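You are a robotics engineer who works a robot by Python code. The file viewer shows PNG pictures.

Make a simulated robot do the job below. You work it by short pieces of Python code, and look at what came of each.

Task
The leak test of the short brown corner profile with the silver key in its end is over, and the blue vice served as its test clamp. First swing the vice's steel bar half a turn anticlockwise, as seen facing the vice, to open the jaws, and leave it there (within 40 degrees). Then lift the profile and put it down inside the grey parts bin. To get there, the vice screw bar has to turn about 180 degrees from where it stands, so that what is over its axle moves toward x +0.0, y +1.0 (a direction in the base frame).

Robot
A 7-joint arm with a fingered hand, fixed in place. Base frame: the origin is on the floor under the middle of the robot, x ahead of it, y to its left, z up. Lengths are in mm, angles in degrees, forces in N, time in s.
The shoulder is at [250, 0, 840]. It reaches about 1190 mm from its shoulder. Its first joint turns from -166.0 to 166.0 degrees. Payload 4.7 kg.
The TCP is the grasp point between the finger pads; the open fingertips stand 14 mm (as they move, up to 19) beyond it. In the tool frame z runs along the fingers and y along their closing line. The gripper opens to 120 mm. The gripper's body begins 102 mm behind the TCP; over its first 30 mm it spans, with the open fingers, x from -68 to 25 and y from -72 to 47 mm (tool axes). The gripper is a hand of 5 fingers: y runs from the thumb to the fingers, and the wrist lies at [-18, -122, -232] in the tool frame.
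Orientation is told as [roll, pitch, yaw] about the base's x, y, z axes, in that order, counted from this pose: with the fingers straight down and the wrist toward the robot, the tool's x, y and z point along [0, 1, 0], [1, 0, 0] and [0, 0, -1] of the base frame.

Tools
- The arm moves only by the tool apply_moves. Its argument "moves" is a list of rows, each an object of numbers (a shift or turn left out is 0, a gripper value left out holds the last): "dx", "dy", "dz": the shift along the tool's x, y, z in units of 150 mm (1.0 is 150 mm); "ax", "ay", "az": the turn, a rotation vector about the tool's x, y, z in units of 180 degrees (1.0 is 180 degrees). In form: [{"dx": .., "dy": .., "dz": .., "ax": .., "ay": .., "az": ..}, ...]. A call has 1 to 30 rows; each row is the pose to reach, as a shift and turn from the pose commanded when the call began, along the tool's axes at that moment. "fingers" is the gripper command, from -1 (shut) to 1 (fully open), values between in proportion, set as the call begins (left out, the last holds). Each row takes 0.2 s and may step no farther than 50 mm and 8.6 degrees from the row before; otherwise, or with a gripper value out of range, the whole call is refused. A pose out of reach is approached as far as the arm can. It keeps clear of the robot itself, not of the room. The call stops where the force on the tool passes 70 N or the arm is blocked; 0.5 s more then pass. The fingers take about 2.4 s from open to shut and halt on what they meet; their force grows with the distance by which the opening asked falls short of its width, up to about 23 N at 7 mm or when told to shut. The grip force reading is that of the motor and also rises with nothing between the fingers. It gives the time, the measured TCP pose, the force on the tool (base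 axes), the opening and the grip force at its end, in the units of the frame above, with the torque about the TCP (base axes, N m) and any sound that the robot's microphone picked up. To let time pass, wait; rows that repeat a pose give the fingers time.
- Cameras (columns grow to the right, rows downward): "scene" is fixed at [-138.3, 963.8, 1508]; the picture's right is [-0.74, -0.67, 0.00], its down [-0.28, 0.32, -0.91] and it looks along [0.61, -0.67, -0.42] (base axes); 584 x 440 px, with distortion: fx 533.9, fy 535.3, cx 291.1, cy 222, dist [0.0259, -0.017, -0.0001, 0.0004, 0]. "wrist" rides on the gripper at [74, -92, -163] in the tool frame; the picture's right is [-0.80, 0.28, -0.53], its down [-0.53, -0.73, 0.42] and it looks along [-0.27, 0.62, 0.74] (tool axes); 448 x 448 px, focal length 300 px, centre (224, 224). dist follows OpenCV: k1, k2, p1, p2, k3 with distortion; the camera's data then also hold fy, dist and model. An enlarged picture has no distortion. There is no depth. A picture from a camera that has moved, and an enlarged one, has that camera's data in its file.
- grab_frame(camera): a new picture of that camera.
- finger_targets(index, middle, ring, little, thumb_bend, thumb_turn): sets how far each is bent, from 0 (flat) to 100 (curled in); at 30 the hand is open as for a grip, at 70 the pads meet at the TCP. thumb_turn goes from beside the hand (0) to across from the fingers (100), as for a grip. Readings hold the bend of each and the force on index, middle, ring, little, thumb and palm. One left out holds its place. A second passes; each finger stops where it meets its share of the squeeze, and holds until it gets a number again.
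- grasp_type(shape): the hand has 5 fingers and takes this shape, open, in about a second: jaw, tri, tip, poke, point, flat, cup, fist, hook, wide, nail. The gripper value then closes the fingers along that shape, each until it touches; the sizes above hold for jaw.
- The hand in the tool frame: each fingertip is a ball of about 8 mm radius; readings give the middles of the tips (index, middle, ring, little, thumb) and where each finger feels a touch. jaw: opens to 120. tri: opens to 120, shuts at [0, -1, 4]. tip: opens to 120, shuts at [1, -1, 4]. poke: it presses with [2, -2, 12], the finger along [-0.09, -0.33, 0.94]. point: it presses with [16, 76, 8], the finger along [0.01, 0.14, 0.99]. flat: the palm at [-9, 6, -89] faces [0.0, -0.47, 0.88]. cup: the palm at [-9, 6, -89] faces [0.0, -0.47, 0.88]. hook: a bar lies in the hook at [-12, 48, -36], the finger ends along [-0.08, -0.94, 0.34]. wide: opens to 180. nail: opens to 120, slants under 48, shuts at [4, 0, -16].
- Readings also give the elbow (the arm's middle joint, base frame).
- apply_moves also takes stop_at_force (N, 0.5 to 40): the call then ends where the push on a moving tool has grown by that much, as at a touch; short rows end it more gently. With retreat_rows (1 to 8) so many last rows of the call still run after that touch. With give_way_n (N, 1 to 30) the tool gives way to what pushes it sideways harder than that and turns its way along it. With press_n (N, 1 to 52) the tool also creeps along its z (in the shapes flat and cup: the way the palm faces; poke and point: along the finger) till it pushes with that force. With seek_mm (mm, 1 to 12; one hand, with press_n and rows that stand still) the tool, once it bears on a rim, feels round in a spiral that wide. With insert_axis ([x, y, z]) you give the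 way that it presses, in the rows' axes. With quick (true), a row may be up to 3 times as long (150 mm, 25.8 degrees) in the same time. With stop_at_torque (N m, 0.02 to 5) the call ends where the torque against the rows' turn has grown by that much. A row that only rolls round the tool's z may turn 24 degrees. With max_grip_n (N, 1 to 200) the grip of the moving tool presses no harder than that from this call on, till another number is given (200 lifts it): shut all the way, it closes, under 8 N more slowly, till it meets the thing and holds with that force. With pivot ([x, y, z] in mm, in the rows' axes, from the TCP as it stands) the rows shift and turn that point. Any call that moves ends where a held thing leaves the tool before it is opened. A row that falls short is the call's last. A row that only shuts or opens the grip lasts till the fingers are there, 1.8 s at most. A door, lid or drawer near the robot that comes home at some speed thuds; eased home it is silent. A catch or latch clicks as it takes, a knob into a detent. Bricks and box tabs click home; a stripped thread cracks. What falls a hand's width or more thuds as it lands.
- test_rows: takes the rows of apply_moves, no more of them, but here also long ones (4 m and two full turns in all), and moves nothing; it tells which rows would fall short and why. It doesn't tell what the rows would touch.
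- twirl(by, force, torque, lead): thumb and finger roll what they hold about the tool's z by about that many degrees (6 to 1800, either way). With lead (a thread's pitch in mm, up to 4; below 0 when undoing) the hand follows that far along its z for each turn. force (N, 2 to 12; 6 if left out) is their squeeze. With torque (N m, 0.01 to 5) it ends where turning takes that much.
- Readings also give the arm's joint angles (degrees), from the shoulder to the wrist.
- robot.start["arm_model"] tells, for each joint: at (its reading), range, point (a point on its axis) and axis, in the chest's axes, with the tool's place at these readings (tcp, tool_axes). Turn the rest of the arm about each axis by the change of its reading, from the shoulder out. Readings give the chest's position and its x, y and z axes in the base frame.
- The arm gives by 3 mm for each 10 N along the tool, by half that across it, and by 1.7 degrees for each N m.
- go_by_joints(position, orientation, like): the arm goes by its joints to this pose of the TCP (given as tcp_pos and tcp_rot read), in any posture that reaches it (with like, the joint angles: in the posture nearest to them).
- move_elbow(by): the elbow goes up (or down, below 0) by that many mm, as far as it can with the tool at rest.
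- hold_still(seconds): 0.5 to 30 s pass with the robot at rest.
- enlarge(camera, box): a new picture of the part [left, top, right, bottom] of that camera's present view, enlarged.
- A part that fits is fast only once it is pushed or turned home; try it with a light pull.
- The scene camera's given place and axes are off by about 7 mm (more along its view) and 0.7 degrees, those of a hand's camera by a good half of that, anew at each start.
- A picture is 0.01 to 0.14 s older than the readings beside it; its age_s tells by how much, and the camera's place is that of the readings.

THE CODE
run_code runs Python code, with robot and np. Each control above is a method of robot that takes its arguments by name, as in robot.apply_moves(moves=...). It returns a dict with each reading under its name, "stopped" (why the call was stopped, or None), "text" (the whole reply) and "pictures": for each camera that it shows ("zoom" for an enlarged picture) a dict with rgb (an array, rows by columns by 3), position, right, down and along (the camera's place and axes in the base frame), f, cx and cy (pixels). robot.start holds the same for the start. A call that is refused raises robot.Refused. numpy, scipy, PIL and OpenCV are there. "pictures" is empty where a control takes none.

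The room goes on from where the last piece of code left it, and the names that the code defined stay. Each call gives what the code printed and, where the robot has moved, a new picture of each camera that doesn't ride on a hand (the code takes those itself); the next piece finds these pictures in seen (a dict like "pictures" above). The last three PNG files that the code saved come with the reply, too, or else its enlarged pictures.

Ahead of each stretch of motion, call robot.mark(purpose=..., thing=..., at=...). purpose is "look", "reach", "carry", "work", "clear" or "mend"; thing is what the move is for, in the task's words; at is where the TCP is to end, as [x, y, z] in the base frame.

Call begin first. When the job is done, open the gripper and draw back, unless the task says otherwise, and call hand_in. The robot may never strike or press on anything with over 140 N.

Request:
begin()

```text
The code runs in /workdir/runs/start0.
time: 0.0
tcp_pos: [65.6, 476.2, 1173.2]
tcp_rot: [0.1, 0.0, 0.1]
wrist_force: [-0.4, -0.5, 0.6]
wrist_torque: [0.01, 0.02, -0.01]
grip_width: 119.7
finger_force: 0.1
shape: jaw
bend: [30.0, 30.0, 30.0, 30.0, 30.0, 97.0]
finger forces: [0.0, 0.1, 0.0, 0.0, 0.0, 0.0]
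fingertips: [[6.8, 68.4, 4.6], [-12.6, 68.2, 5.4], [-33.1, 69.0, -0.6], [-51.0, 67.0, -21.9], [0.0, -69.8, 3.0]]
joint angles: [-123.9, 9.9, 0.3, 73.0, -33.6, 115.2, 114.2]
elbow: [180.3, 101.8, 1314.2]
chest position: [250.2, -1.0, 840.7]
chest axes: [[1.0, 0.0, -0.0001], [0.0, 1.0, -0.0001], [0.0001, 0.0001, 1.0]]
at 0 s; pictures: scene
```

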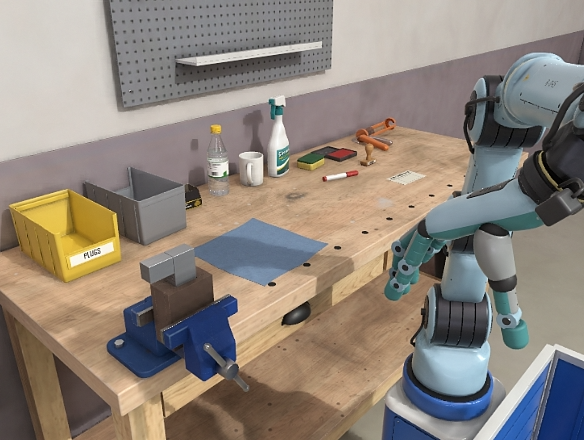

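```python
print(robot.start.keys())
for k,v in robot.start.items():
    if k not in('pictures','text'): print(k,v)
p=robot.start['pictures']['scene']
print({k:v for k,v in p.items() if k!='rgb'})
from PIL import Image
z=robot.enlarge(camera='scene',box=[90,230,270,410])
print({k:v for k,v in z['pictures']['zoom'].items() if k!='rgb'}, z['pictures']['zoom']['rgb'].shape)
Image.fromarray(z['pictures']['zoom']['rgb']).save('z1.png')
z2=robot.enlarge(camera='scene',box=[0,140,220,300])
Image.fromarray(z2['pictures']['zoom']['rgb']).save('z2.png')
w=robot.grab_frame(camera='wrist')
print({k:v for k,v in w['pictures']['wrist'].items() if k!='rgb'})
Image.fromarray(w['pictures']['wrist']['rgb']).save('w.png')
```

```text
dict_keys(['stopped', 'text', 'time', 'tcp_pos', 'tcp_rot', 'wrist_force', 'wrist_torque', 'grip_width', 'finger_force', 'shape', 'bend', 'finger forces', 'fingertips', 'joint angles', 'elbow', 'chest position', 'chest axes', 'pictures', 'arm_model'])
stopped None
time 0.0
tcp_pos [65.6, 476.2, 1173.2]
tcp_rot [0.1, 0.0, 0.1]
wrist_force [-0.4, -0.5, 0.6]
wrist_torque [0.01, 0.02, -0.01]
grip_width 119.7
finger_force 0.1
shape jaw
bend [30.0, 30.0, 30.0, 30.0, 30.0, 97.0]
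finger forces [0.0, 0.1, 0.0, 0.0, 0.0, 0.0]
fingertips [[6.8, 68.4, 4.6], [-12.6, 68.2, 5.4], [-33.1, 69.0, -0.6], [-51.0, 67.0, -21.9], [0.0, -69.8, 3.0]]
joint angles [-123.9, 9.9, 0.3, 73.0, -33.6, 115.2, 114.2]
elbow [180.3, 101.8, 1314.2]
chest position [250.2, -1.0, 840.7]
chest axes [[1.0, 0.0, -0.0001], [0.0, 1.0, -0.0001], [0.0001, 0.0001, 1.0]]
arm_model {'at': [-123.87, 9.88, 0.35, 72.97, -33.63, 115.16, 114.17], 'range': [[-164.0, 164.0], [-84.0, 118.0], [-26.0, 95.0], [2.0, 147.0], [-164.0, 164.0], [-115.0, 115.0], [-172.0, 172.0]], 'point': [[0.0, -0.1, -159.9], [0.0, -0.1, 0.1], [-23.4, 34.6, 240.3], [-70.8, 105.3, 472.7], [-144.6, 215.2, 531.3], [-307.3, 457.6, 566.1], [-265.2, 457.8, 510.2]], 'axis': [[0.0001, 0.0001, -1.0], [-0.8303, -0.5573, -0.0001], [-0.8303, -0.5573, -0.0001], [-0.8303, -0.5573, -0.0001], [-0.5534, 0.8244, 0.1184], [-0.7278, -0.4096, -0.55], [0.6018, 0.003, -0.7986]], 'slides': [False, False, False, False, False, False, False], 'tcp': [-184.9, 476.2, 333.8], 'tool_axes': [[-0.0018, 1.0, 0.0023], [1.0, 0.0018, 0.0], [0.0, 0.0023, -1.0]]}
{'position': array([-138.3,  963.8, 1508. ]), 'right': array([-0.7436, -0.6687,  0.    ]), 'down': array([-0.2841,  0.3159, -0.9052]), 'along': array([ 0.6053, -0.6731, -0.4249]), 'f': 533.9, 'cx': 291.1, 'cy': 222.0, 'fy': 535.3, 'dist': array([ 0.0259, -0.017 , -0.0001,  0.0004,  0.    ]), 'model': 'radial', 'age_s': 0.112}
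{'position': array([-138.3,  963.8, 1508. ]), 'right': array([-0.7436, -0.6687,  0.    ]), 'down': array([-0.2841,  0.3159, -0.9052]), 'along': array([ 0.6053, -0.6731, -0.4249]), 'f': 1320.6, 'cx': 566.0, 'cy': -19.8, 'age_s': 0.112} (443, 584, 3)
{'position': array([ -26.7,  549.9, 1337.8]), 'right': array([ 0.2805, -0.8047,  0.5233]), 'down': array([-0.7319, -0.5321, -0.4257]), 'along': array([ 0.6209, -0.2636, -0.7382]), 'f': 299.7, 'cx': 224.0, 'cy': 224.0, 'age_s': 0.037}
at 0 s; pictures: z1.png, z2.png, w.png
```

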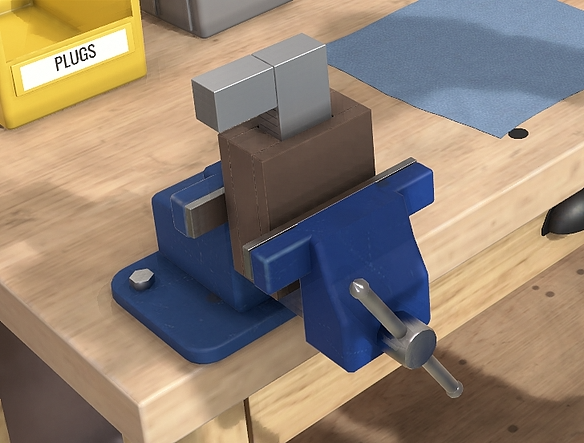

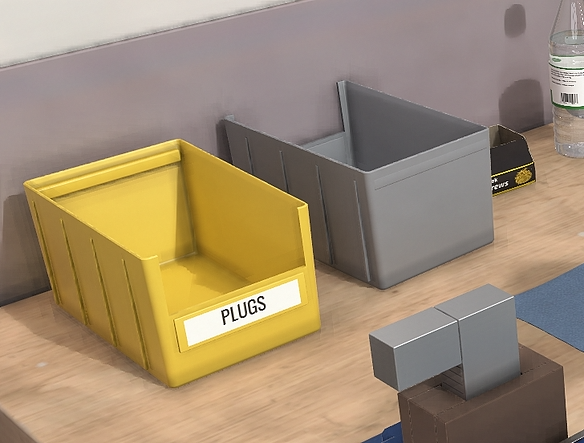

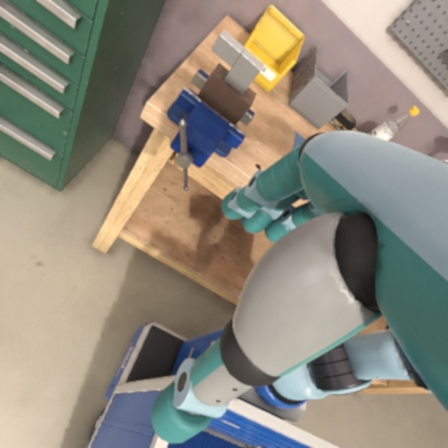

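```python
import cv2, pickle
from PIL import Image
Z={}
def zoom(name,cam,box,scale=1.7):
    z=robot.enlarge(camera=cam,box=box)['pictures']['zoom']
    im=Image.fromarray(z['rgb'])
    im=im.resize((int(im.width*scale),int(im.height*scale)),Image.LANCZOS)
    z=dict(z); sx=im.width/z['rgb'].shape[1]
    z['f']*=sx; z['cx']=(z['cx']+.5)*sx-.5; z['cy']=(z['cy']+.5)*sx-.5
    z['rgb']=np.array(im)
    Z[name]=z; im.save(name+'.png'); print(name,im.size,z['f'],z['cx'],z['cy'])
    return z
zoom('w1','wrist',[150,20,290,200],2)
zoom('w2','wrist',[150,110,230,200],2)
zoom('s1','scene',[180,320,270,410],1.7)
```

```text
w1 (896, 896) 1491.8 468.5 1015.9
w2 (896, 896) 2983.6 786.9 1135.5
s1 (992, 753) 4494.575342465753 1051.8013698630136 -821.617808219178
at 0 s; pictures: w1.png, w2.png, s1.png
```

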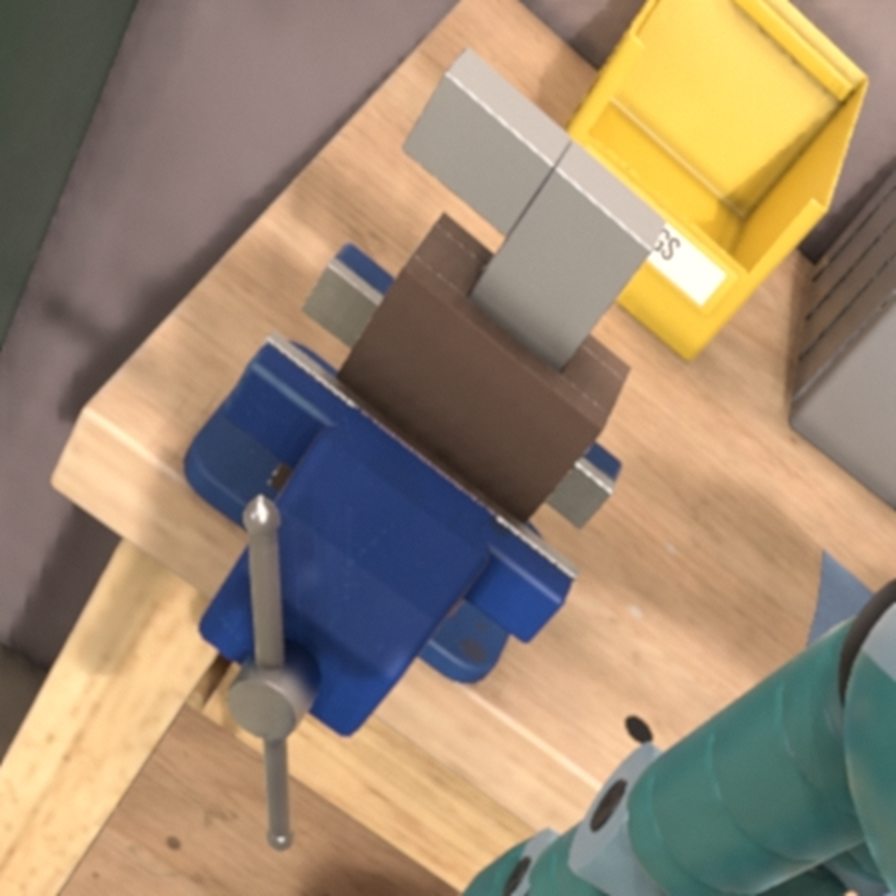

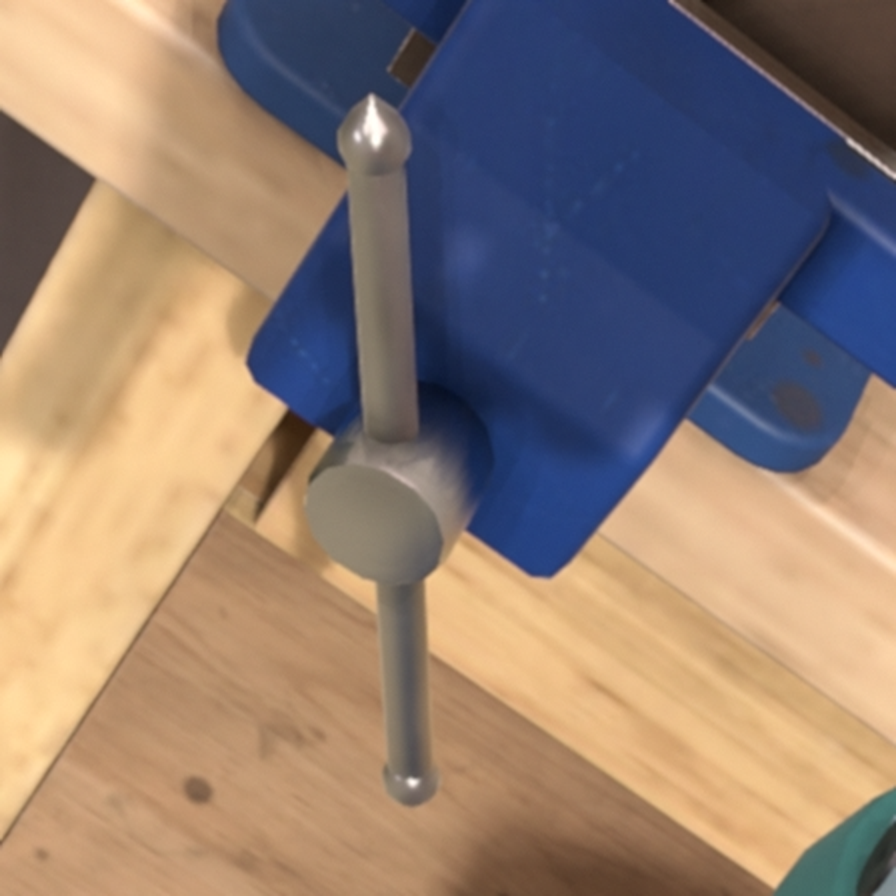

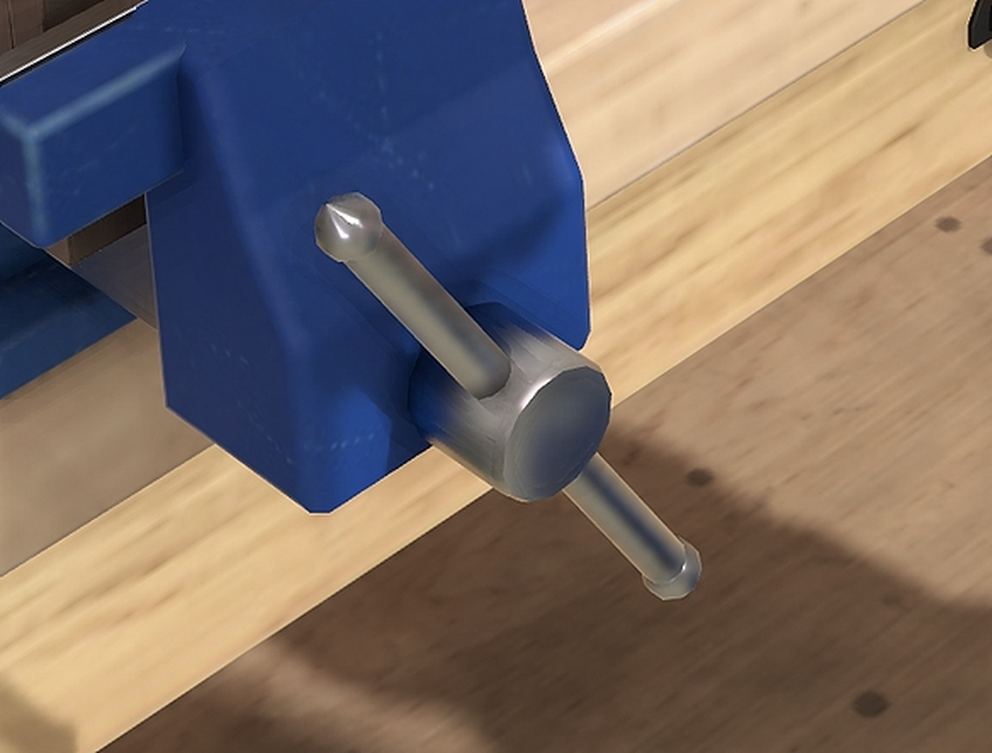

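```python
zoom('s2','scene',[120,235,250,355],1.7)
zoom('s3','scene',[70,155,210,255],1.7)
zoom('w3','wrist',[270,35,370,135],2)
```

```text
s2 (992, 753) 3361.0794520547943 1162.8917808219178 -81.35479452054794
s3 (992, 753) 3803.5726027397254 1569.8835616438355 497.0287671232876
w3 (896, 896) 2685.2 -411.7 1693.9
at 0 s; pictures: s2.png, s3.png, w3.png
```

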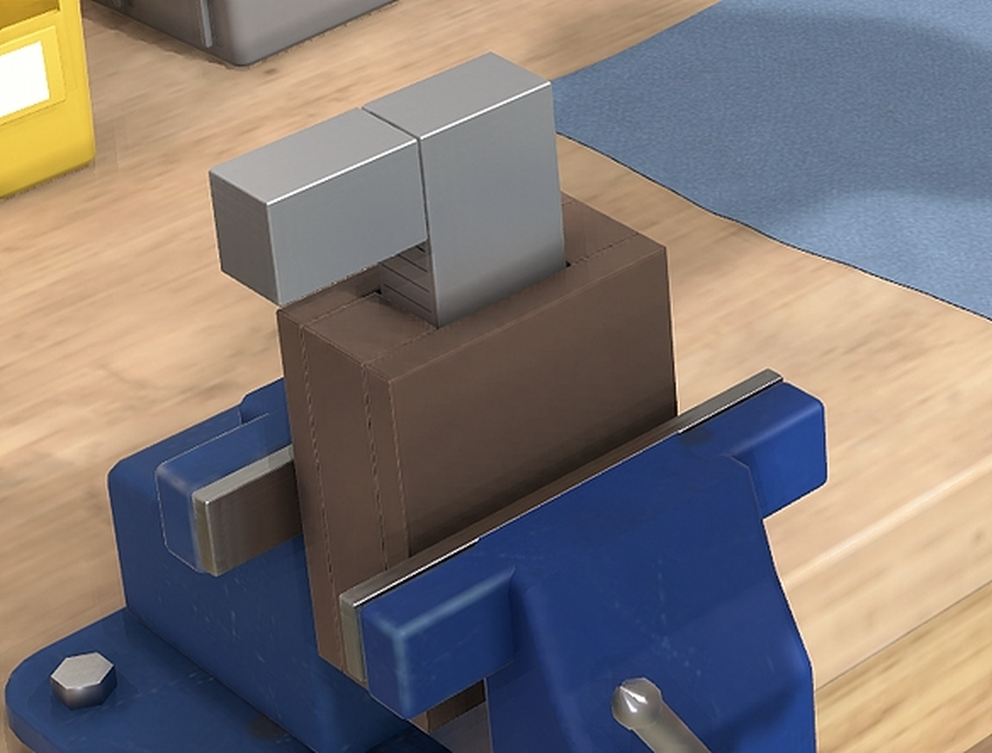

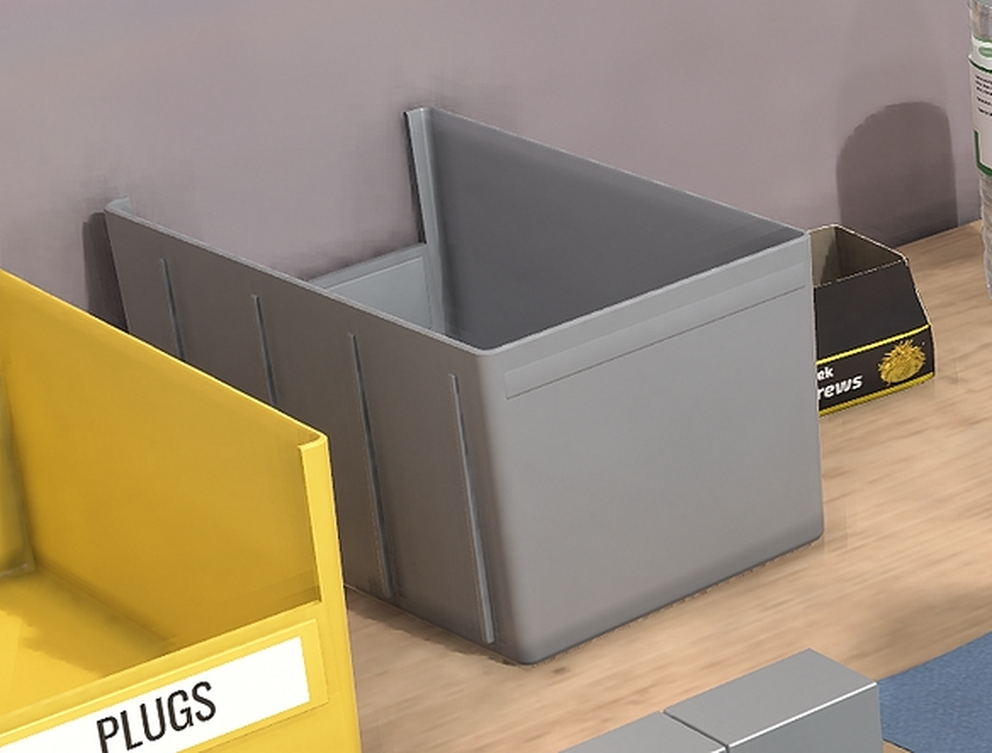

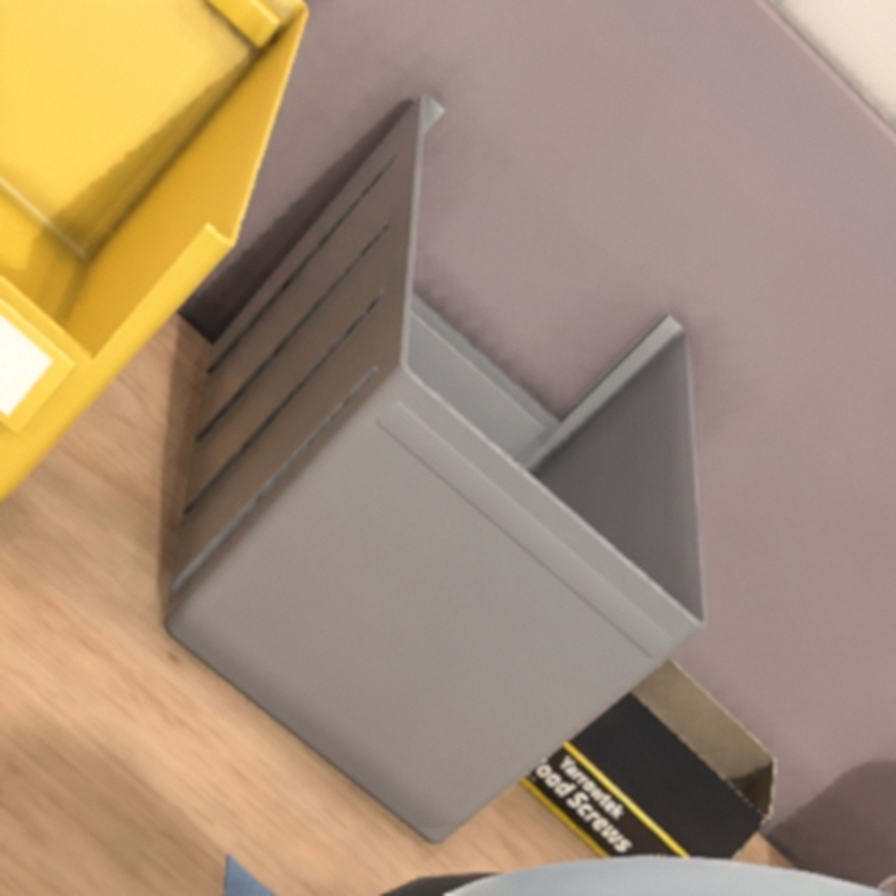

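```python
def ray(c,uv):
    d=c['along']+c['right']*(uv[0]-c['cx'])/c['f']+c['down']*(uv[1]-c['cy'])/c['f']
    return np.array(c['position'],float),d/np.linalg.norm(d)
def tri(*obs):
    A=np.zeros((3,3));b=np.zeros(3);R=[]
    for n,uv in obs:
        o,d=ray(Z[n],uv);M=np.eye(3)-np.outer(d,d);A+=M;b+=M@o;R.append((o,M))
    p=np.linalg.solve(A,b)
    return p,[np.linalg.norm(M@(p-o)) for o,M in R]
def proj(c,p):
    q=np.array(p,float)-c['position'];z=q@c['along']
    return np.array([c['cx']+c['f']*(q@c['right'])/z,c['cy']+c['f']*(q@c['down'])/z])
C={'ballU':(('s1',(348,228)),('w2',(374,138))),
'ballL':(('s1',(672,569)),('w2',(411,779))),
'hubface':(('s1',(559,433)),('w2',(374,523))),
'pFL':(('s2',(388,380)),('w1',(404,274))),
'pFR':(('s2',(666,247)),('w1',(598,428))),
'pBL':(('s2',(277,311)),('w1',(445,213))),
'kFR':(('s2',(551,82)),('w1',(654,253))),
'kFL':(('s2',(268,204)),('w1',(446,74))),
'kBL':(('s2',(210,172)),('w1',(468,48))),
'kFLb':(('s2',(281,305)),('w1',(404,148))),
'kBR':(('s2',(492,53)),('w1',(668,226))),
'jawFL':(('s2',(340,597)),('w1',(270,336))),
'jawFR':(('s2',(770,370)),('w1',(578,572))),
'jawBL':(('s2',(205,501)),('w1',(329,265))),
'binNL':(('s3',(485,352)),('w3',(403,365))),
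'binNR':(('s3',(808,233)),('w3',(703,623))),
'binFL':(('s3',(108,207)),('w3',(422,97))),
'binFR':(('s3',(428,108)),('w3',(685,328))),
'binBL':(('s3',(527,664)),('w3',(166,627))),
'binBR':(('s3',(822,538)),('w3',(436,842))),
}
P={}
for k,v in C.items():
    P[k],e=tri(*v);print(k,P[k].round(1),np.round(e,1))
```

```text
ballU [393.3 563.4 995.2] [2.4 2.4]
ballL [394.9 488.1 863.1] [1.9 1.9]
hubface [382.8 526.  930.2] [2.3 2.3]
pFL [ 474.8  568.7 1053.2] [1.3 1.3]
pFR [ 468.2  484.6 1057.4] [1.9 1.9]
pBL [ 520.1  569.6 1055.6] [2. 2.]
kFR [ 483.6  505.1 1109.6] [2.5 2.5]
kFL [ 483.   590.4 1110.2] [2. 2.]
kBL [ 506.9  590.5 1110.3] [2.3 2.3]
kFLb [ 483.3  590.3 1082.4] [2.3 2.3]
kBR [ 508.3  504.7 1108.9] [2.3 2.3]
jawFL [ 464.2  596.2 1008. ] [1.1 1.1]
jawFR [ 462.8  456.6 1008.7] [2.3 2.3]
jawBL [ 522.8  595.7 1009.1] [1.6 1.6]
binNL [ 915.9  334.4 1011.8] [0.6 0.6]
binNR [ 922.1  194.9 1013. ] [1.1 1.1]
binFL [1136.3  349.3 1010.4] [0.7 0.7]
binFR [1140.5  211.2 1012.9] [0.4 0.4]
binBL [922.4 330.2 890.8] [1.2 1.2]
binBR [928.4 196.5 891.1] [2.4 2.4]
at 0 s; pictures: none, as the robot has not moved
```

```python
zoom('s4','scene',[370,280,584,440],1.7)
zoom('w4','wrist',[60,270,238,448],2)
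zoom('s5','scene',[80,0,380,226],1.7)
```

```text
s4 (992, 753) 2493.928767123288 -366.55479452054794 -263.6178082191781
w4 (896, 896) 1508.6 826.1 -231.1
s5 (992, 753) 1769.972602739726 697.8068493150685 735.0068493150685
at 0 s; pictures: s4.png, w4.png, s5.png
```

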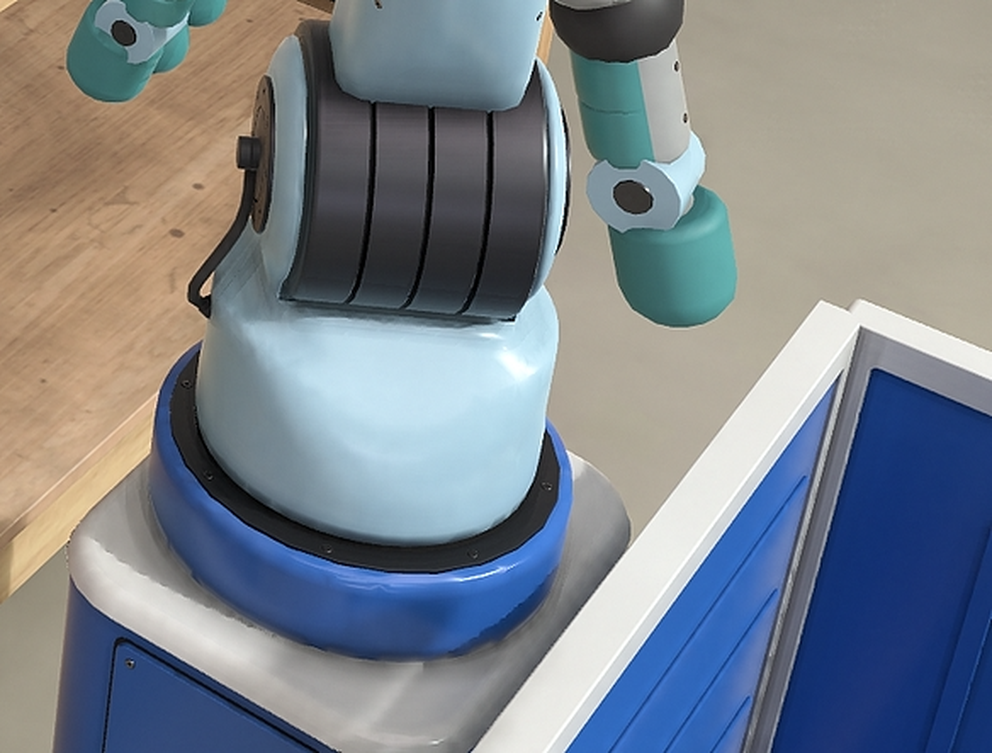

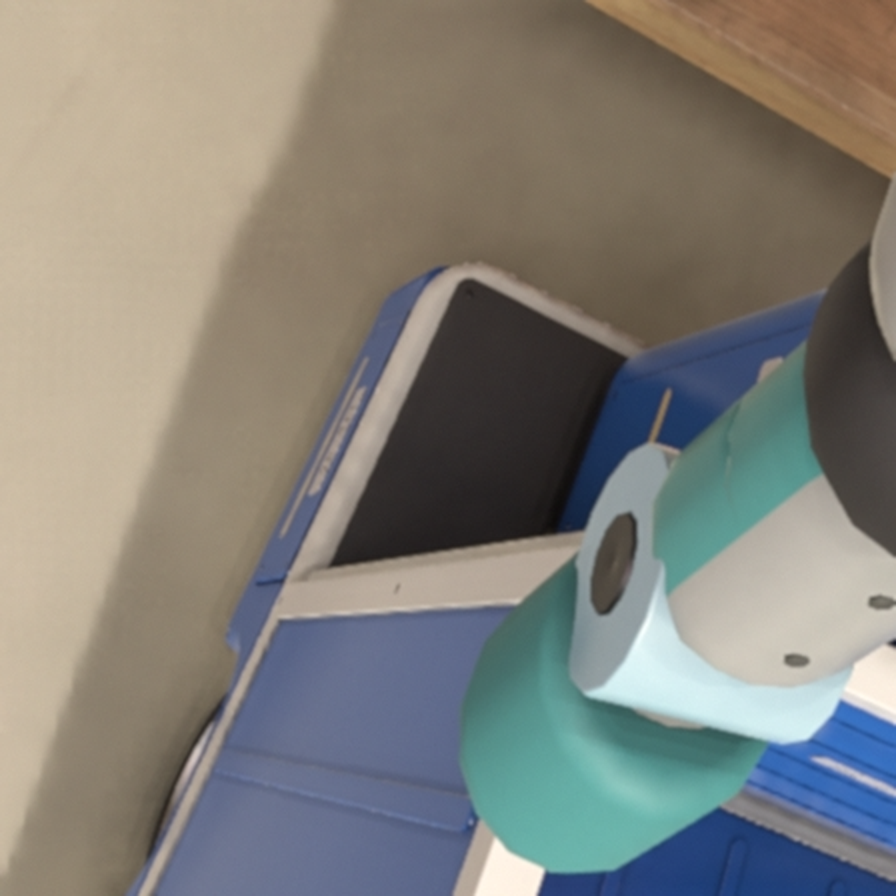

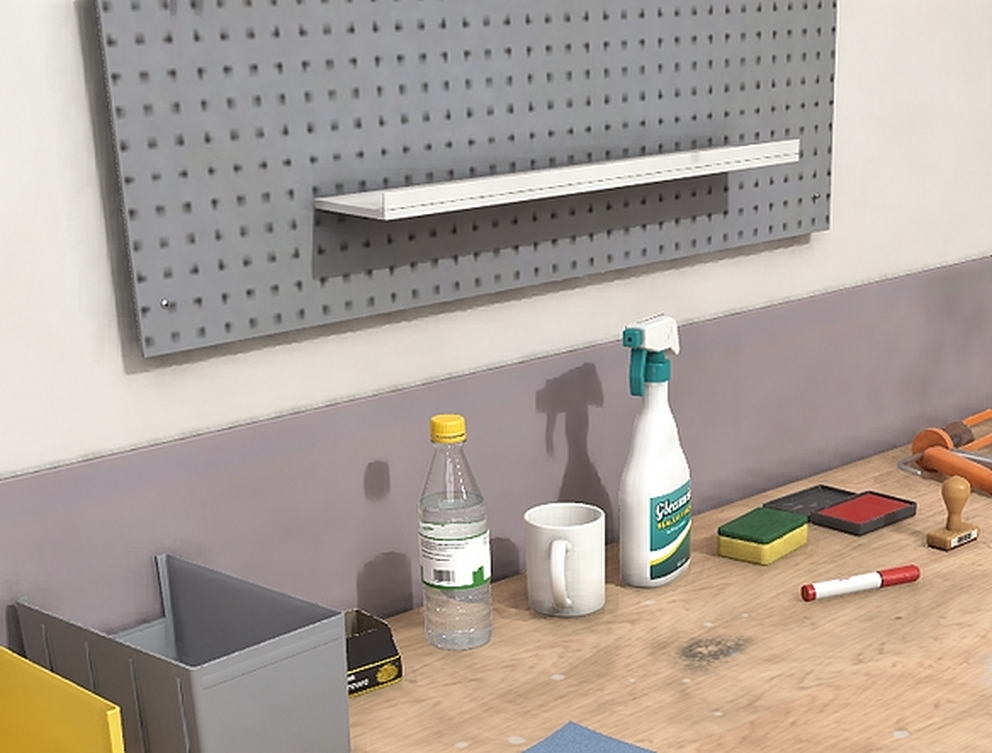

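```python
from scipy.spatial.transform import Rotation as Rot
from scipy.optimize import least_squares
def onplane(n,uv,ax,val):
    o,d=ray(Z[n],uv);return o+d*(val-o[ax])/d[ax]
print('wall/bench', onplane('s5',(700,530),2,891),onplane('s5',(900,448),2,891), onplane('s5',(410,612),2,891))
xw=onplane('s5',(900,448),2,891)[0]
print('pegboard corner',onplane('s5',(145,356),0,xw-20),'shelf back',onplane('s5',(315,205),0,xw-20))
zs=onplane('s5',(315,205),0,xw-20)[2]
print('shelf front',onplane('s5',(385,218),2,zs))
print('vice body corners',tri(('s1',(320,512)),('w2',(250,370))),tri(('s1',(588,340)),('w2',(548,575))))
print('vice body top',tri(('s1',(182,45)),('w1',(333,425))), tri(('s2',(748,468)),('w1',(490,553))))
print('body knee',onplane('s1',(298,350),1,560),onplane('s1',(582,180),1,490))
print('bar', [np.linalg.norm(P['ballU']-Z['s1']['position'])/Z['s1']['f']*k for k in (47,68,135)])
AM=robot.start['arm_model']; CH=np.array(robot.start['chest position'])
q0=np.array(AM['at']);PT=np.array(AM['point']);AX=np.array(AM['axis']);AX/=np.linalg.norm(AX,axis=1)[:,None]
RNG=np.array(AM['range']);T0=np.array(AM['tcp']);R0=np.array(AM['tool_axes']).T
def fk(q,links=False):
    R=np.eye(3);t=np.zeros(3);L=[]
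    for i in range(7):
        L.append(R@PT[i]+t+CH)
        Ri=Rot.from_rotvec(AX[i]*np.radians(q[i]-q0[i])).as_matrix()
        ti=PT[i]-Ri@PT[i]
        t=R@ti+t;R=R@Ri
    return (R@T0+t+CH,R@R0,np.array(L)) if links else (R@T0+t+CH,R@R0)
RB=np.array([[0,1,0],[1,0,0],[0,0,-1]],float).T
def rpy2R(r): return Rot.from_euler('xyz',r,degrees=True).as_matrix()@RB
def R2rpy(R): return Rot.from_matrix(R@RB.T).as_euler('xyz',degrees=True)
def ik(p,R,qs):
    qs=np.clip(qs,RNG[:,0]+.01,RNG[:,1]-.01)
    def f(q):
        pp,RR=fk(q);return np.r_[pp-p,300*Rot.from_matrix(RR@R.T).as_rotvec(),0.02*(q-qs)]
    s=least_squares(f,qs,bounds=(RNG[:,0],RNG[:,1]));return s.x,np.linalg.norm(s.fun[:6])
print(fk(q0,True))
print(R0.T@AX[6], R0.T@(PT[6]-T0), R0.T@(PT[5]-T0))
```

```text
wall/bench [1090.25169062 -405.93003381  891.        ] [1118.29460949 -812.56317914  891.        ] [1133.15313575  -35.55778097  891.        ]
pegboard corner [1098.29460949  231.66500405 1189.94108002] shelf back [1098.29460949   58.62293799 1284.50013714]
shelf front [1003.20844828   62.52273748 1284.50013714]
vice body corners (array([413.21532615, 560.46838669, 915.36514124]), [np.float64(2.085908159548445), np.float64(2.085908159548562)]) (array([414.57296297, 490.53845117, 913.87536746]), [np.float64(3.0124241824564244), np.float64(3.012424182456282)])
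vice body top (array([ 441.6516195 ,  560.93161766, 1009.43328559]), [np.float64(1.5904750234156153), np.float64(1.5904750234155103)]) (array([ 433.76007719,  490.95428109, 1009.53017855]), [np.float64(4.012294680499594), np.float64(4.012294680499868)])
body knee [415.13227197 560.         950.4272738 ] [412.78449973 490.         950.770571  ]
bar [np.float64(8.785720031585608), np.float64(12.711254513783434), np.float64(25.23557881412888)]
(array([  65.3,  475.2, 1174.5]), array([[-0.0018,  1.    ,  0.    ],
       [ 1.    ,  0.0018,  0.0023],
       [ 0.0023,  0.    , -1.    ]]), array([[ 2.5020e+02, -1.1000e+00,  6.8080e+02],
       [ 2.5020e+02, -1.1000e+00,  8.4080e+02],
       [ 2.2680e+02,  3.3600e+01,  1.0810e+03],
       [ 1.7940e+02,  1.0430e+02,  1.3134e+03],
       [ 1.0560e+02,  2.1420e+02,  1.3720e+03],
       [-5.7100e+01,  4.5660e+02,  1.4068e+03],
       [-1.5000e+01,  4.5680e+02,  1.3509e+03]]))
[7.99826315e-05 6.01825200e-01 7.98633175e-01] [ -17.84974  -80.33312 -176.44232] [ -17.84539 -122.43348 -232.34278]
at 0 s; pictures: none, as the robot has not moved
```

```python
robot.mark(purpose='reach',thing="the vice's steel bar",at=[345,490,955])
r=robot.grasp_type(shape='point')
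print(r['text'])
zoom('s6','scene',[370,150,584,320],1.7)
w=robot.grab_frame(camera='wrist')['pictures']['wrist']
Image.fromarray(w['rgb']).resize((896,896),Image.LANCZOS).save('w.png')
```

```text
time: 1.6
tcp_pos: [65.5, 476.1, 1173.3]
tcp_rot: [0.1, 0.0, 0.1]
wrist_force: [-0.1, -0.2, 0.9]
wrist_torque: [-0.03, -0.01, 0.02]
grip_width: 0.0
finger_force: 0.0
shape: point
bend: [26.0, 98.0, 98.0, 96.0, 99.0, 61.0]
finger forces: [0.0, 0.0, 0.0, 0.0, 0.0, 0.0]
fingertips: [[14.9, 73.2, 2.5], [-12.3, -10.1, -65.2], [-30.4, -12.1, -70.9], [-44.9, -13.5, -72.8], [21.1, 38.7, -32.2]]
joint angles: [-123.9, 9.9, 0.3, 72.9, -33.6, 115.2, 114.2]
elbow: [180.7, 103.2, 1315.5]
chest position: [250.1, -1.0, 840.7]
chest axes: [[1.0, 0.0, -0.0001], [0.0, 1.0, -0.0001], [0.0001, 0.0001, 1.0]]
s6 (992, 753) 2370.9479452054793 -306.7630136986301 318.8424657534246
at 2 s; pictures: scene, s6.png, w.png
```

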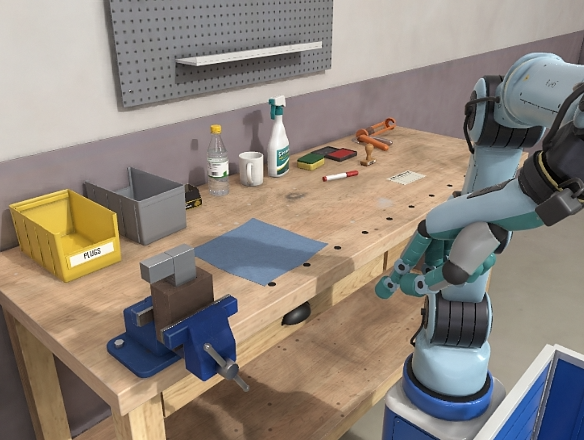

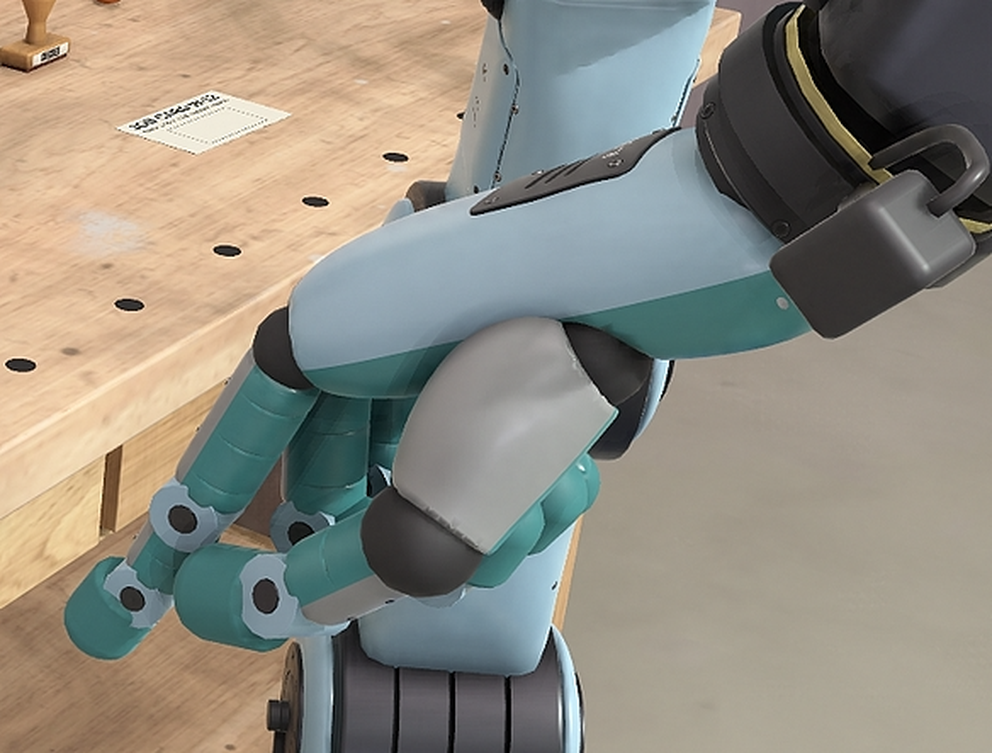

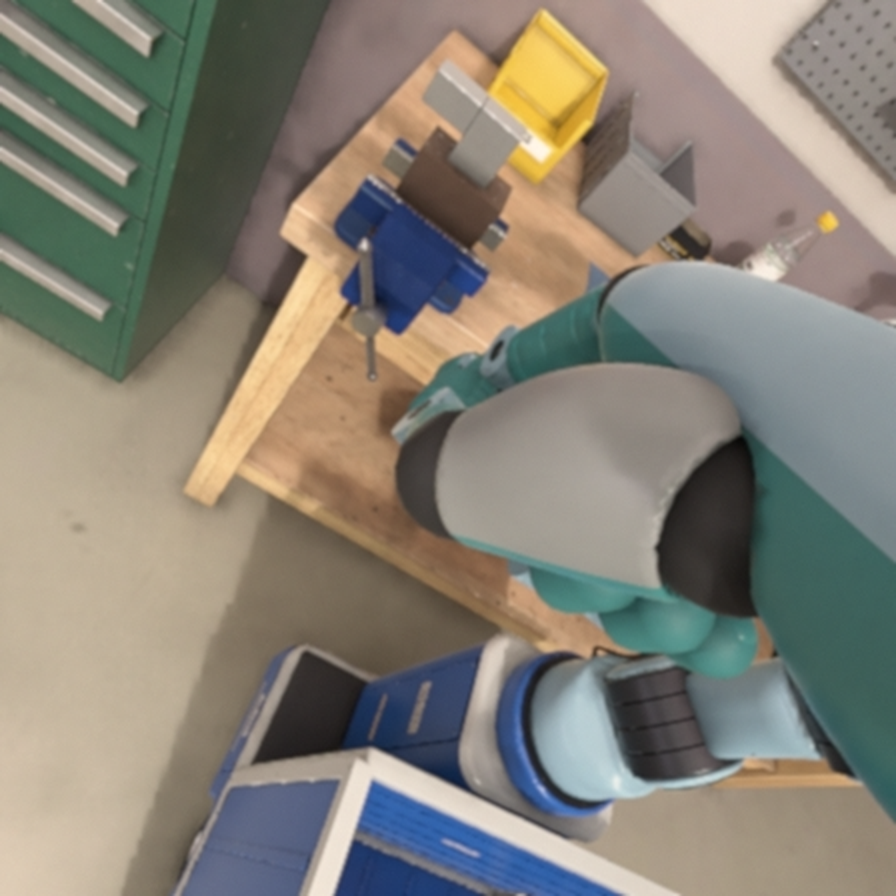

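```python
p0=np.array(r['tcp_pos']);Rt=rpy2R(r['tcp_rot'])
tipT=np.array([14.9,73.2,2.5])
print('tip proj',proj(Z['s6'],p0+Rt@tipT),'thumb',proj(Z['s6'],p0+Rt@np.array([21.1,38.7,-32.2])))
for n,uv,y in [('tip',(103,622),15),('DIP',(132,598),22),('PIP',(183,519),21),('MCP',(283,348),14),('thumbIP',(265,596),30)]:
    print(n,(Rt.T@(onplane('s6',uv,1,p0[1]+y)-p0)).round(1))
HUB=np.array([394.,526.,929.5])
def pose(theta,roll,depth,rad=60,tilt=25,yaw=0):
    # theta: finger place, from upright toward +y ; roll: hand roll (0 = palm down)
    a=np.radians(tilt)
    # tool axes in base with palm down: approach (0,sin a,cos a)_tool -> +x
    Rm=np.array([[0,np.sin(a),np.cos(a)],[1,0,0],[0,np.cos(a),-np.sin(a)]])
    R=Rot.from_euler('z',yaw,degrees=True).as_matrix()@Rot.from_euler('x',-roll,degrees=True).as_matrix()@Rm
    t=np.radians(theta)
    tip=HUB+np.array([depth,rad*np.sin(t),rad*np.cos(t)])
    return tip-R@tipT,R
print(np.linalg.det(pose(0,0,0)[1]))
for th0 in (15,195):
  for ro0,ro1 in [(-60,120),(-60,60),(-45,45),(0,0),(120,300),(-240,-60)]:
    q=np.array(r['joint angles']);print('th0',th0,'roll',ro0,ro1)
    for s in np.linspace(0,1,5):
        p,R=pose(th0+180*s,ro0+(ro1-ro0)*s,8)
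        q,e=ik(p,R,q);print('  ',p.round(0),q.round(0),round(e,1))
```

```text
tip proj [108.25827708 609.82899712] thumb [223.12227244 550.21039023]
tip [14.9 74.5  6.9]
DIP [21.9 62.4 -8.8]
PIP [ 21.   50.7 -36.5]
MCP [ 14.1  32.5 -87.5]
thumbIP [ 30.   21.7 -30. ]
0.9999999999999999
th0 15 roll -60 120
   [369. 591. 942.] [-104.  -10.   95.   28.  -86.  115.  172.] 11.5
   [369. 580. 893.] [-104.  -11.   92.   42.  -90.  111.  137.] 0.0
   [369. 538. 865.] [-106.  -15.   87.   58.  -92.  104.   99.] 0.0
   [369. 489. 875.] [-107.  -20.   80.   73.  -89.   96.   58.] 0.0
   [369. 461. 917.] [-107.  -20.   70.   82.  -81.   91.   13.] 0.0
th0 15 roll -60 60
   [369. 591. 942.] [-104.  -10.   95.   28.  -86.  115.  172.] 11.5
   [369. 598. 896.] [-104.   -8.   93.   36.  -89.  112.  150.] 0.0
   [369. 569. 849.] [-105.  -10.   92.   47.  -91.  109.  127.] 0.0
   [369. 510. 828.] [-106.  -17.   90.   62.  -90.  105.  104.] 0.0
   [369. 446. 852.] [-109.  -25.   85.   78.  -88.  100.   76.] 0.0
th0 15 roll -45 45
   [369. 577. 931.] [-104.   -5.   74.   58.  -83.  113.  172.] 0.0
   [369. 589. 893.] [-104.   -0.   71.   61.  -86.  111.  153.] 0.0
   [369. 569. 849.] [-105.    1.   70.   67.  -88.  109.  136.] 0.0
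   [369. 517. 823.] [-106.   -3.   70.   77.  -87.  106.  120.] 0.0
   [369. 454. 836.] [-108.  -10.   67.   90.  -86.  102.  101.] 0.0
th0 15 roll 0 0
   [369. 527. 922.] [-106.   14.   26.  105.  -84.  109.  144.] 0.0
   [369. 563. 894.] [-105.   20.   25.  100.  -85.  108.  145.] 0.0
   [369. 569. 849.] [-105.   24.   27.   98.  -84.  108.  149.] 0.0
   [369. 541. 812.] [-105.   24.   30.  101.  -81.  107.  154.] 0.0
   [369. 496. 806.] [-107.   20.   33.  106.  -79.  107.  159.] 0.0
th0 15 roll 120 300
   [ 369.  492. 1033.] [-106.    8.   11.  111.  -82.   91.   11.] 0.0
   [ 369.  575. 1026.] [-104.   21.    7.   99.  -74.   91.  -37.] 0.0
   [369. 630. 963.] [-102.   32.    6.   93.  -70.   97.  -77.] 0.0
   [369. 623. 880.] [-103.   38.    7.   96.  -69.  102. -111.] 0.0
   [369. 560. 826.] [-104.   37.   10.  107.  -70.  106. -144.] 0.0
th0 15 roll -240 -60
   [ 369.  492. 1033.] [-106.    8.   11.  111.  -82.   91.   11.] 0.0
   [ 369.  575. 1026.] [-104.   21.    7.   99.  -74.   91.  -37.] 0.0
   [369. 630. 963.] [-102.   32.    6.   93.  -70.   97.  -77.] 0.0
   [369. 623. 880.] [-103.   38.    7.   96.  -69.  102. -111.] 0.0
   [369. 560. 826.] [-104.   37.   10.  107.  -70.  106. -144.] 0.0
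th0 195 roll -60 120
   [369. 560. 826.] [-104.   -2.   95.   28.  -80.  115.  172.] 71.4
   [369. 477. 833.] [-107.  -22.   95.   63.  -83.  112.  151.] 0.0
   [369. 422. 896.] [-110.  -31.   82.   84.  -88.  107.  104.] 0.0
   [369. 429. 979.] [-109.  -29.   67.   89.  -88.   98.   52.] 0.0
   [ 369.  492. 1033.] [-106.  -16.   54.   82.  -82.   92.    2.] 0.0
th0 195 roll -60 60
   [369. 560. 826.] [-104.   -2.   95.   28.  -80.  115.  172.] 71.4
   [369. 494. 836.] [-106.  -19.   95.   58.  -81.  113.  165.] 0.0
   [369. 453. 880.] [-108.  -27.   87.   75.  -86.  111.  134.] 0.0
   [369. 450. 932.] [-108.  -27.   77.   82.  -90.  106.  100.] 0.0
   [369. 478. 968.] [-107.  -22.   68.   82.  -91.   99.   67.] 0.0
th0 195 roll -45 45
   [369. 546. 815.] [-105.   -7.   95.   42.  -81.  113.  172.] 22.8
   [369. 485. 833.] [-107.  -20.   95.   61.  -82.  113.  158.] 0.0
   [369. 453. 880.] [-108.  -27.   88.   74.  -86.  111.  133.] 0.0
   [369. 457. 927.] [-108.  -28.   80.   79.  -90.  107.  107.] 0.0
   [369. 485. 952.] [-107.  -23.   72.   78.  -91.  102.   82.] 0.0
th0 195 roll 0 0
   [369. 496. 806.] [-107.   20.   34.  105.  -79.  107.  159.] 0.0
   [369. 459. 834.] [-108.   14.   34.  111.  -78.  108.  159.] 0.0
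   [369. 453. 880.] [-108.    9.   32.  113.  -79.  109.  154.] 0.0
   [369. 481. 916.] [-107.    9.   29.  110.  -82.  109.  148.] 0.0
   [369. 527. 922.] [-106.   13.   27.  105.  -84.  109.  144.] 0.0
th0 195 roll 120 300
   [369. 461. 917.] [-107.   12.   16.  118.  -81.   89.   27.] 0.0
   [369. 472. 966.] [-106.   13.   10.  116.  -72.   90.  -24.] 0.0
   [369. 514. 994.] [-105.   19.    6.  110.  -68.   97.  -72.] 0.0
   [369. 563. 984.] [-104.   26.    4.  105.  -69.  105. -116.] 0.0
   [369. 591. 942.] [-104.   31.    4.  105.  -75.  110. -158.] 0.0
th0 195 roll -240 -60
   [369. 461. 917.] [-107.   12.   16.  118.  -81.   89.   27.] 0.0
   [369. 472. 966.] [-106.   13.   10.  116.  -72.   90.  -24.] 0.0
   [369. 514. 994.] [-105.   19.    6.  110.  -68.   97.  -72.] 0.0
   [369. 563. 984.] [-104.   26.    4.  105.  -69.  105. -116.] 0.0
   [369. 591. 942.] [-104.   31.    4.  105.  -75.  110. -158.] 0.0
at 2 s; pictures: none, as the robot has not moved
```

```python
from scipy.spatial.transform import Slerp
def cur(r): return np.array(r['tcp_pos'],float),rpy2R(r['tcp_rot'])
def rows_from(start,poses):
    p0,R0_=start;out=[]
    for p,R in poses:
        d=R0_.T@(p-p0)/150;a=Rot.from_matrix(R0_.T@R).as_rotvec()/np.pi
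        out.append(dict(dx=float(d[0]),dy=float(d[1]),dz=float(d[2]),ax=float(a[0]),ay=float(a[1]),az=float(a[2])))
    return out
def ease(n,k=0.25):
    # trapezoid speed profile
    t=(np.arange(n)+.5)/n;v=np.minimum(1,np.minimum(t,1-t)/k);s=np.cumsum(v);return s/s[-1]
def line(A,B,n,k=0.25):
    sl=Slerp([0,1],Rot.from_matrix([A[1],B[1]]))
    return [(A[0]+(B[0]-A[0])*s,sl(min(s,1)).as_matrix()) for s in ease(n,k)]
def steps(start,poses):
    L=[start]+list(poses)
    return max(np.linalg.norm(a[0]-b[0]) for a,b in zip(L,L[1:])),max(np.degrees(Rot.from_matrix(a[1].T@b[1]).magnitude()) for a,b in zip(L,L[1:]))
def show(r):
    for k in ('stopped','time','tcp_pos','tcp_rot','wrist_force','wrist_torque','grip_width','finger_force','bend','finger forces','fingertips','joint angles'): print(k,r.get(k))
S=cur(r)
pre=pose(5,-25,-40,rad=61)
path=line(S,pre,14)
print(pre[0],R2rpy(pre[1]),steps(S,path))
q=np.array(r['joint angles'])
for p,R in path:
    q,e=ik(p,R,q);print(p.round(0),(p+R@tipT).round(0),q.round(0),round(e,1))
print(robot.test_rows(moves=rows_from(S,path))['text'])
full=[pre,pose(5,-25,10,rad=61)]+[pose(5+191*s,-25+115*s,10,rad=61) for s in np.linspace(0,1,13)[1:]]
print(robot.test_rows(moves=rows_from(S,full))['text'])
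```

```text
[320.79857377 545.40322541 924.80239352] [ 47.81373882 -55.22456333 -42.18626118] (np.float64(34.33293306370404), np.float64(6.539832573424743))
[  69.  477. 1170.] [ 142.  492. 1169.] [-124.   10.    1.   74.  -34.  115.  115.] 0.0
[  79.  480. 1160.] [ 153.  494. 1162.] [-124.    9.    2.   76.  -37.  114.  116.] 0.0
[  97.  485. 1143.] [ 170.  497. 1151.] [-124.    8.    3.   79.  -40.  112.  118.] 0.0
[ 121.  491. 1120.] [ 193.  502. 1136.] [-123.    7.    5.   83.  -45.  110.  122.] 0.0
[ 145.  498. 1096.] [ 215.  506. 1120.] [-123.    6.    8.   87.  -49.  109.  126.] 0.0
[ 169.  504. 1073.] [ 237.  510. 1104.] [-122.    6.   10.   91.  -54.  108.  131.] 0.0
[ 193.  511. 1049.] [ 257.  513. 1088.] [-121.    6.   12.   94.  -58.  107.  136.] 0.0
[ 217.  517. 1026.] [ 277.  517. 1071.] [-119.    7.   15.   97.  -62.  107.  142.] 0.0
[ 241.  524. 1002.] [ 296.  520. 1053.] [-118.    8.   17.   98.  -66.  107.  148.] 0.0
[266. 530. 979.] [ 314.  524. 1035.] [-116.   10.   20.  100.  -70.  109.  154.] 0.0
[290. 537. 955.] [ 332.  527. 1016.] [-113.   13.   22.  100.  -73.  110.  160.] 0.0
[307. 542. 938.] [ 344.  529. 1002.] [-111.   16.   24.  100.  -75.  112.  165.] 0.0
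[317. 544. 928.] [352. 531. 993.] [-110.   17.   25.   99.  -76.  113.  167.] 0.0
[321. 545. 925.] [354. 531. 990.] [-110.   18.   25.   99.  -77.  114.  168.] 0.0
every row is in reach
fingertips at the last pose, as now bent (base frame): [[354.0, 532.0, 992.0], [257.0, 527.0, 938.0], [251.0, 510.0, 930.0], [248.0, 497.0, 924.0], [308.0, 545.0, 979.0]]
every row is in reach
fingertips at the last pose, as now bent (base frame): [[403.0, 511.0, 870.0], [307.0, 464.0, 898.0], [301.0, 463.0, 916.0], [298.0, 464.0, 931.0], [358.0, 493.0, 864.0]]
at 2 s; pictures: scene
```

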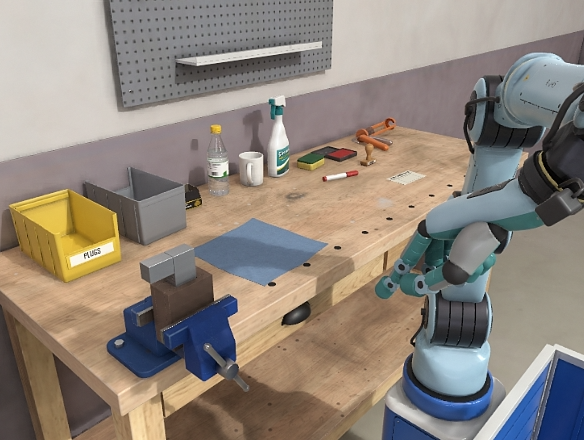

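```python
pre=pose(5,-20,-40,rad=61,yaw=4)
path=line(S,pre,14)
robot.mark(purpose='reach',thing="the vice's steel bar",at=[float(x) for x in pre[0].round(0)])
r=robot.apply_moves(moves=rows_from(S,path));show(r)
print(pre[0],R2rpy(pre[1]))
w=robot.grab_frame(camera='wrist')['pictures']['wrist'];Z['wA']=w
Image.fromarray(w['rgb']).resize((896,896),Image.LANCZOS).save('w.png')
zoom('s7','scene',[170,300,320,413],1.7)
p,R=cur(r);print('tip',p+R@tipT,proj(Z['s7'],p+R@tipT))
for k in ('ballU','ballL','hubface'):print(k,proj(w,P[k])*2+.5)
```

```text
stopped None
time 4.8
tcp_pos [319.5, 536.7, 924.7]
tcp_rot [40.9, -58.3, -32.2]
wrist_force [-0.6, -0.2, -0.3]
wrist_torque [0.0, -0.04, 0.05]
grip_width 0.0
finger_force 0.1
bend [28.0, 100.0, 100.0, 100.0, 99.0, 87.0]
finger forces [0.0, 0.0, 0.1, 0.0, 0.1, 0.1]
fingertips [[16.9, 69.7, 2.9], [-12.0, -7.8, -68.7], [-30.0, -12.2, -75.6], [-43.8, -10.7, -79.1], [21.4, 37.1, -31.7]]
joint angles [-110.7, 14.0, 27.3, 102.6, -79.7, 111.2, 164.5]
[320.29855876 537.30762876 923.82377046] [ 40.7359174  -58.39166942 -32.25872694]
s7 (992, 753) 3536.2082191780823 801.0835616438355 -510.08904109589037
tip [353.25889158 530.68453697 991.11273556] [469.19834827 326.90935956]
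ballU [373.47684381 388.97234542]
ballL [480.46892599 706.68551713]
hubface [433.59776422 547.96193943]
at 5 s; pictures: scene, w.png, s7.png
```

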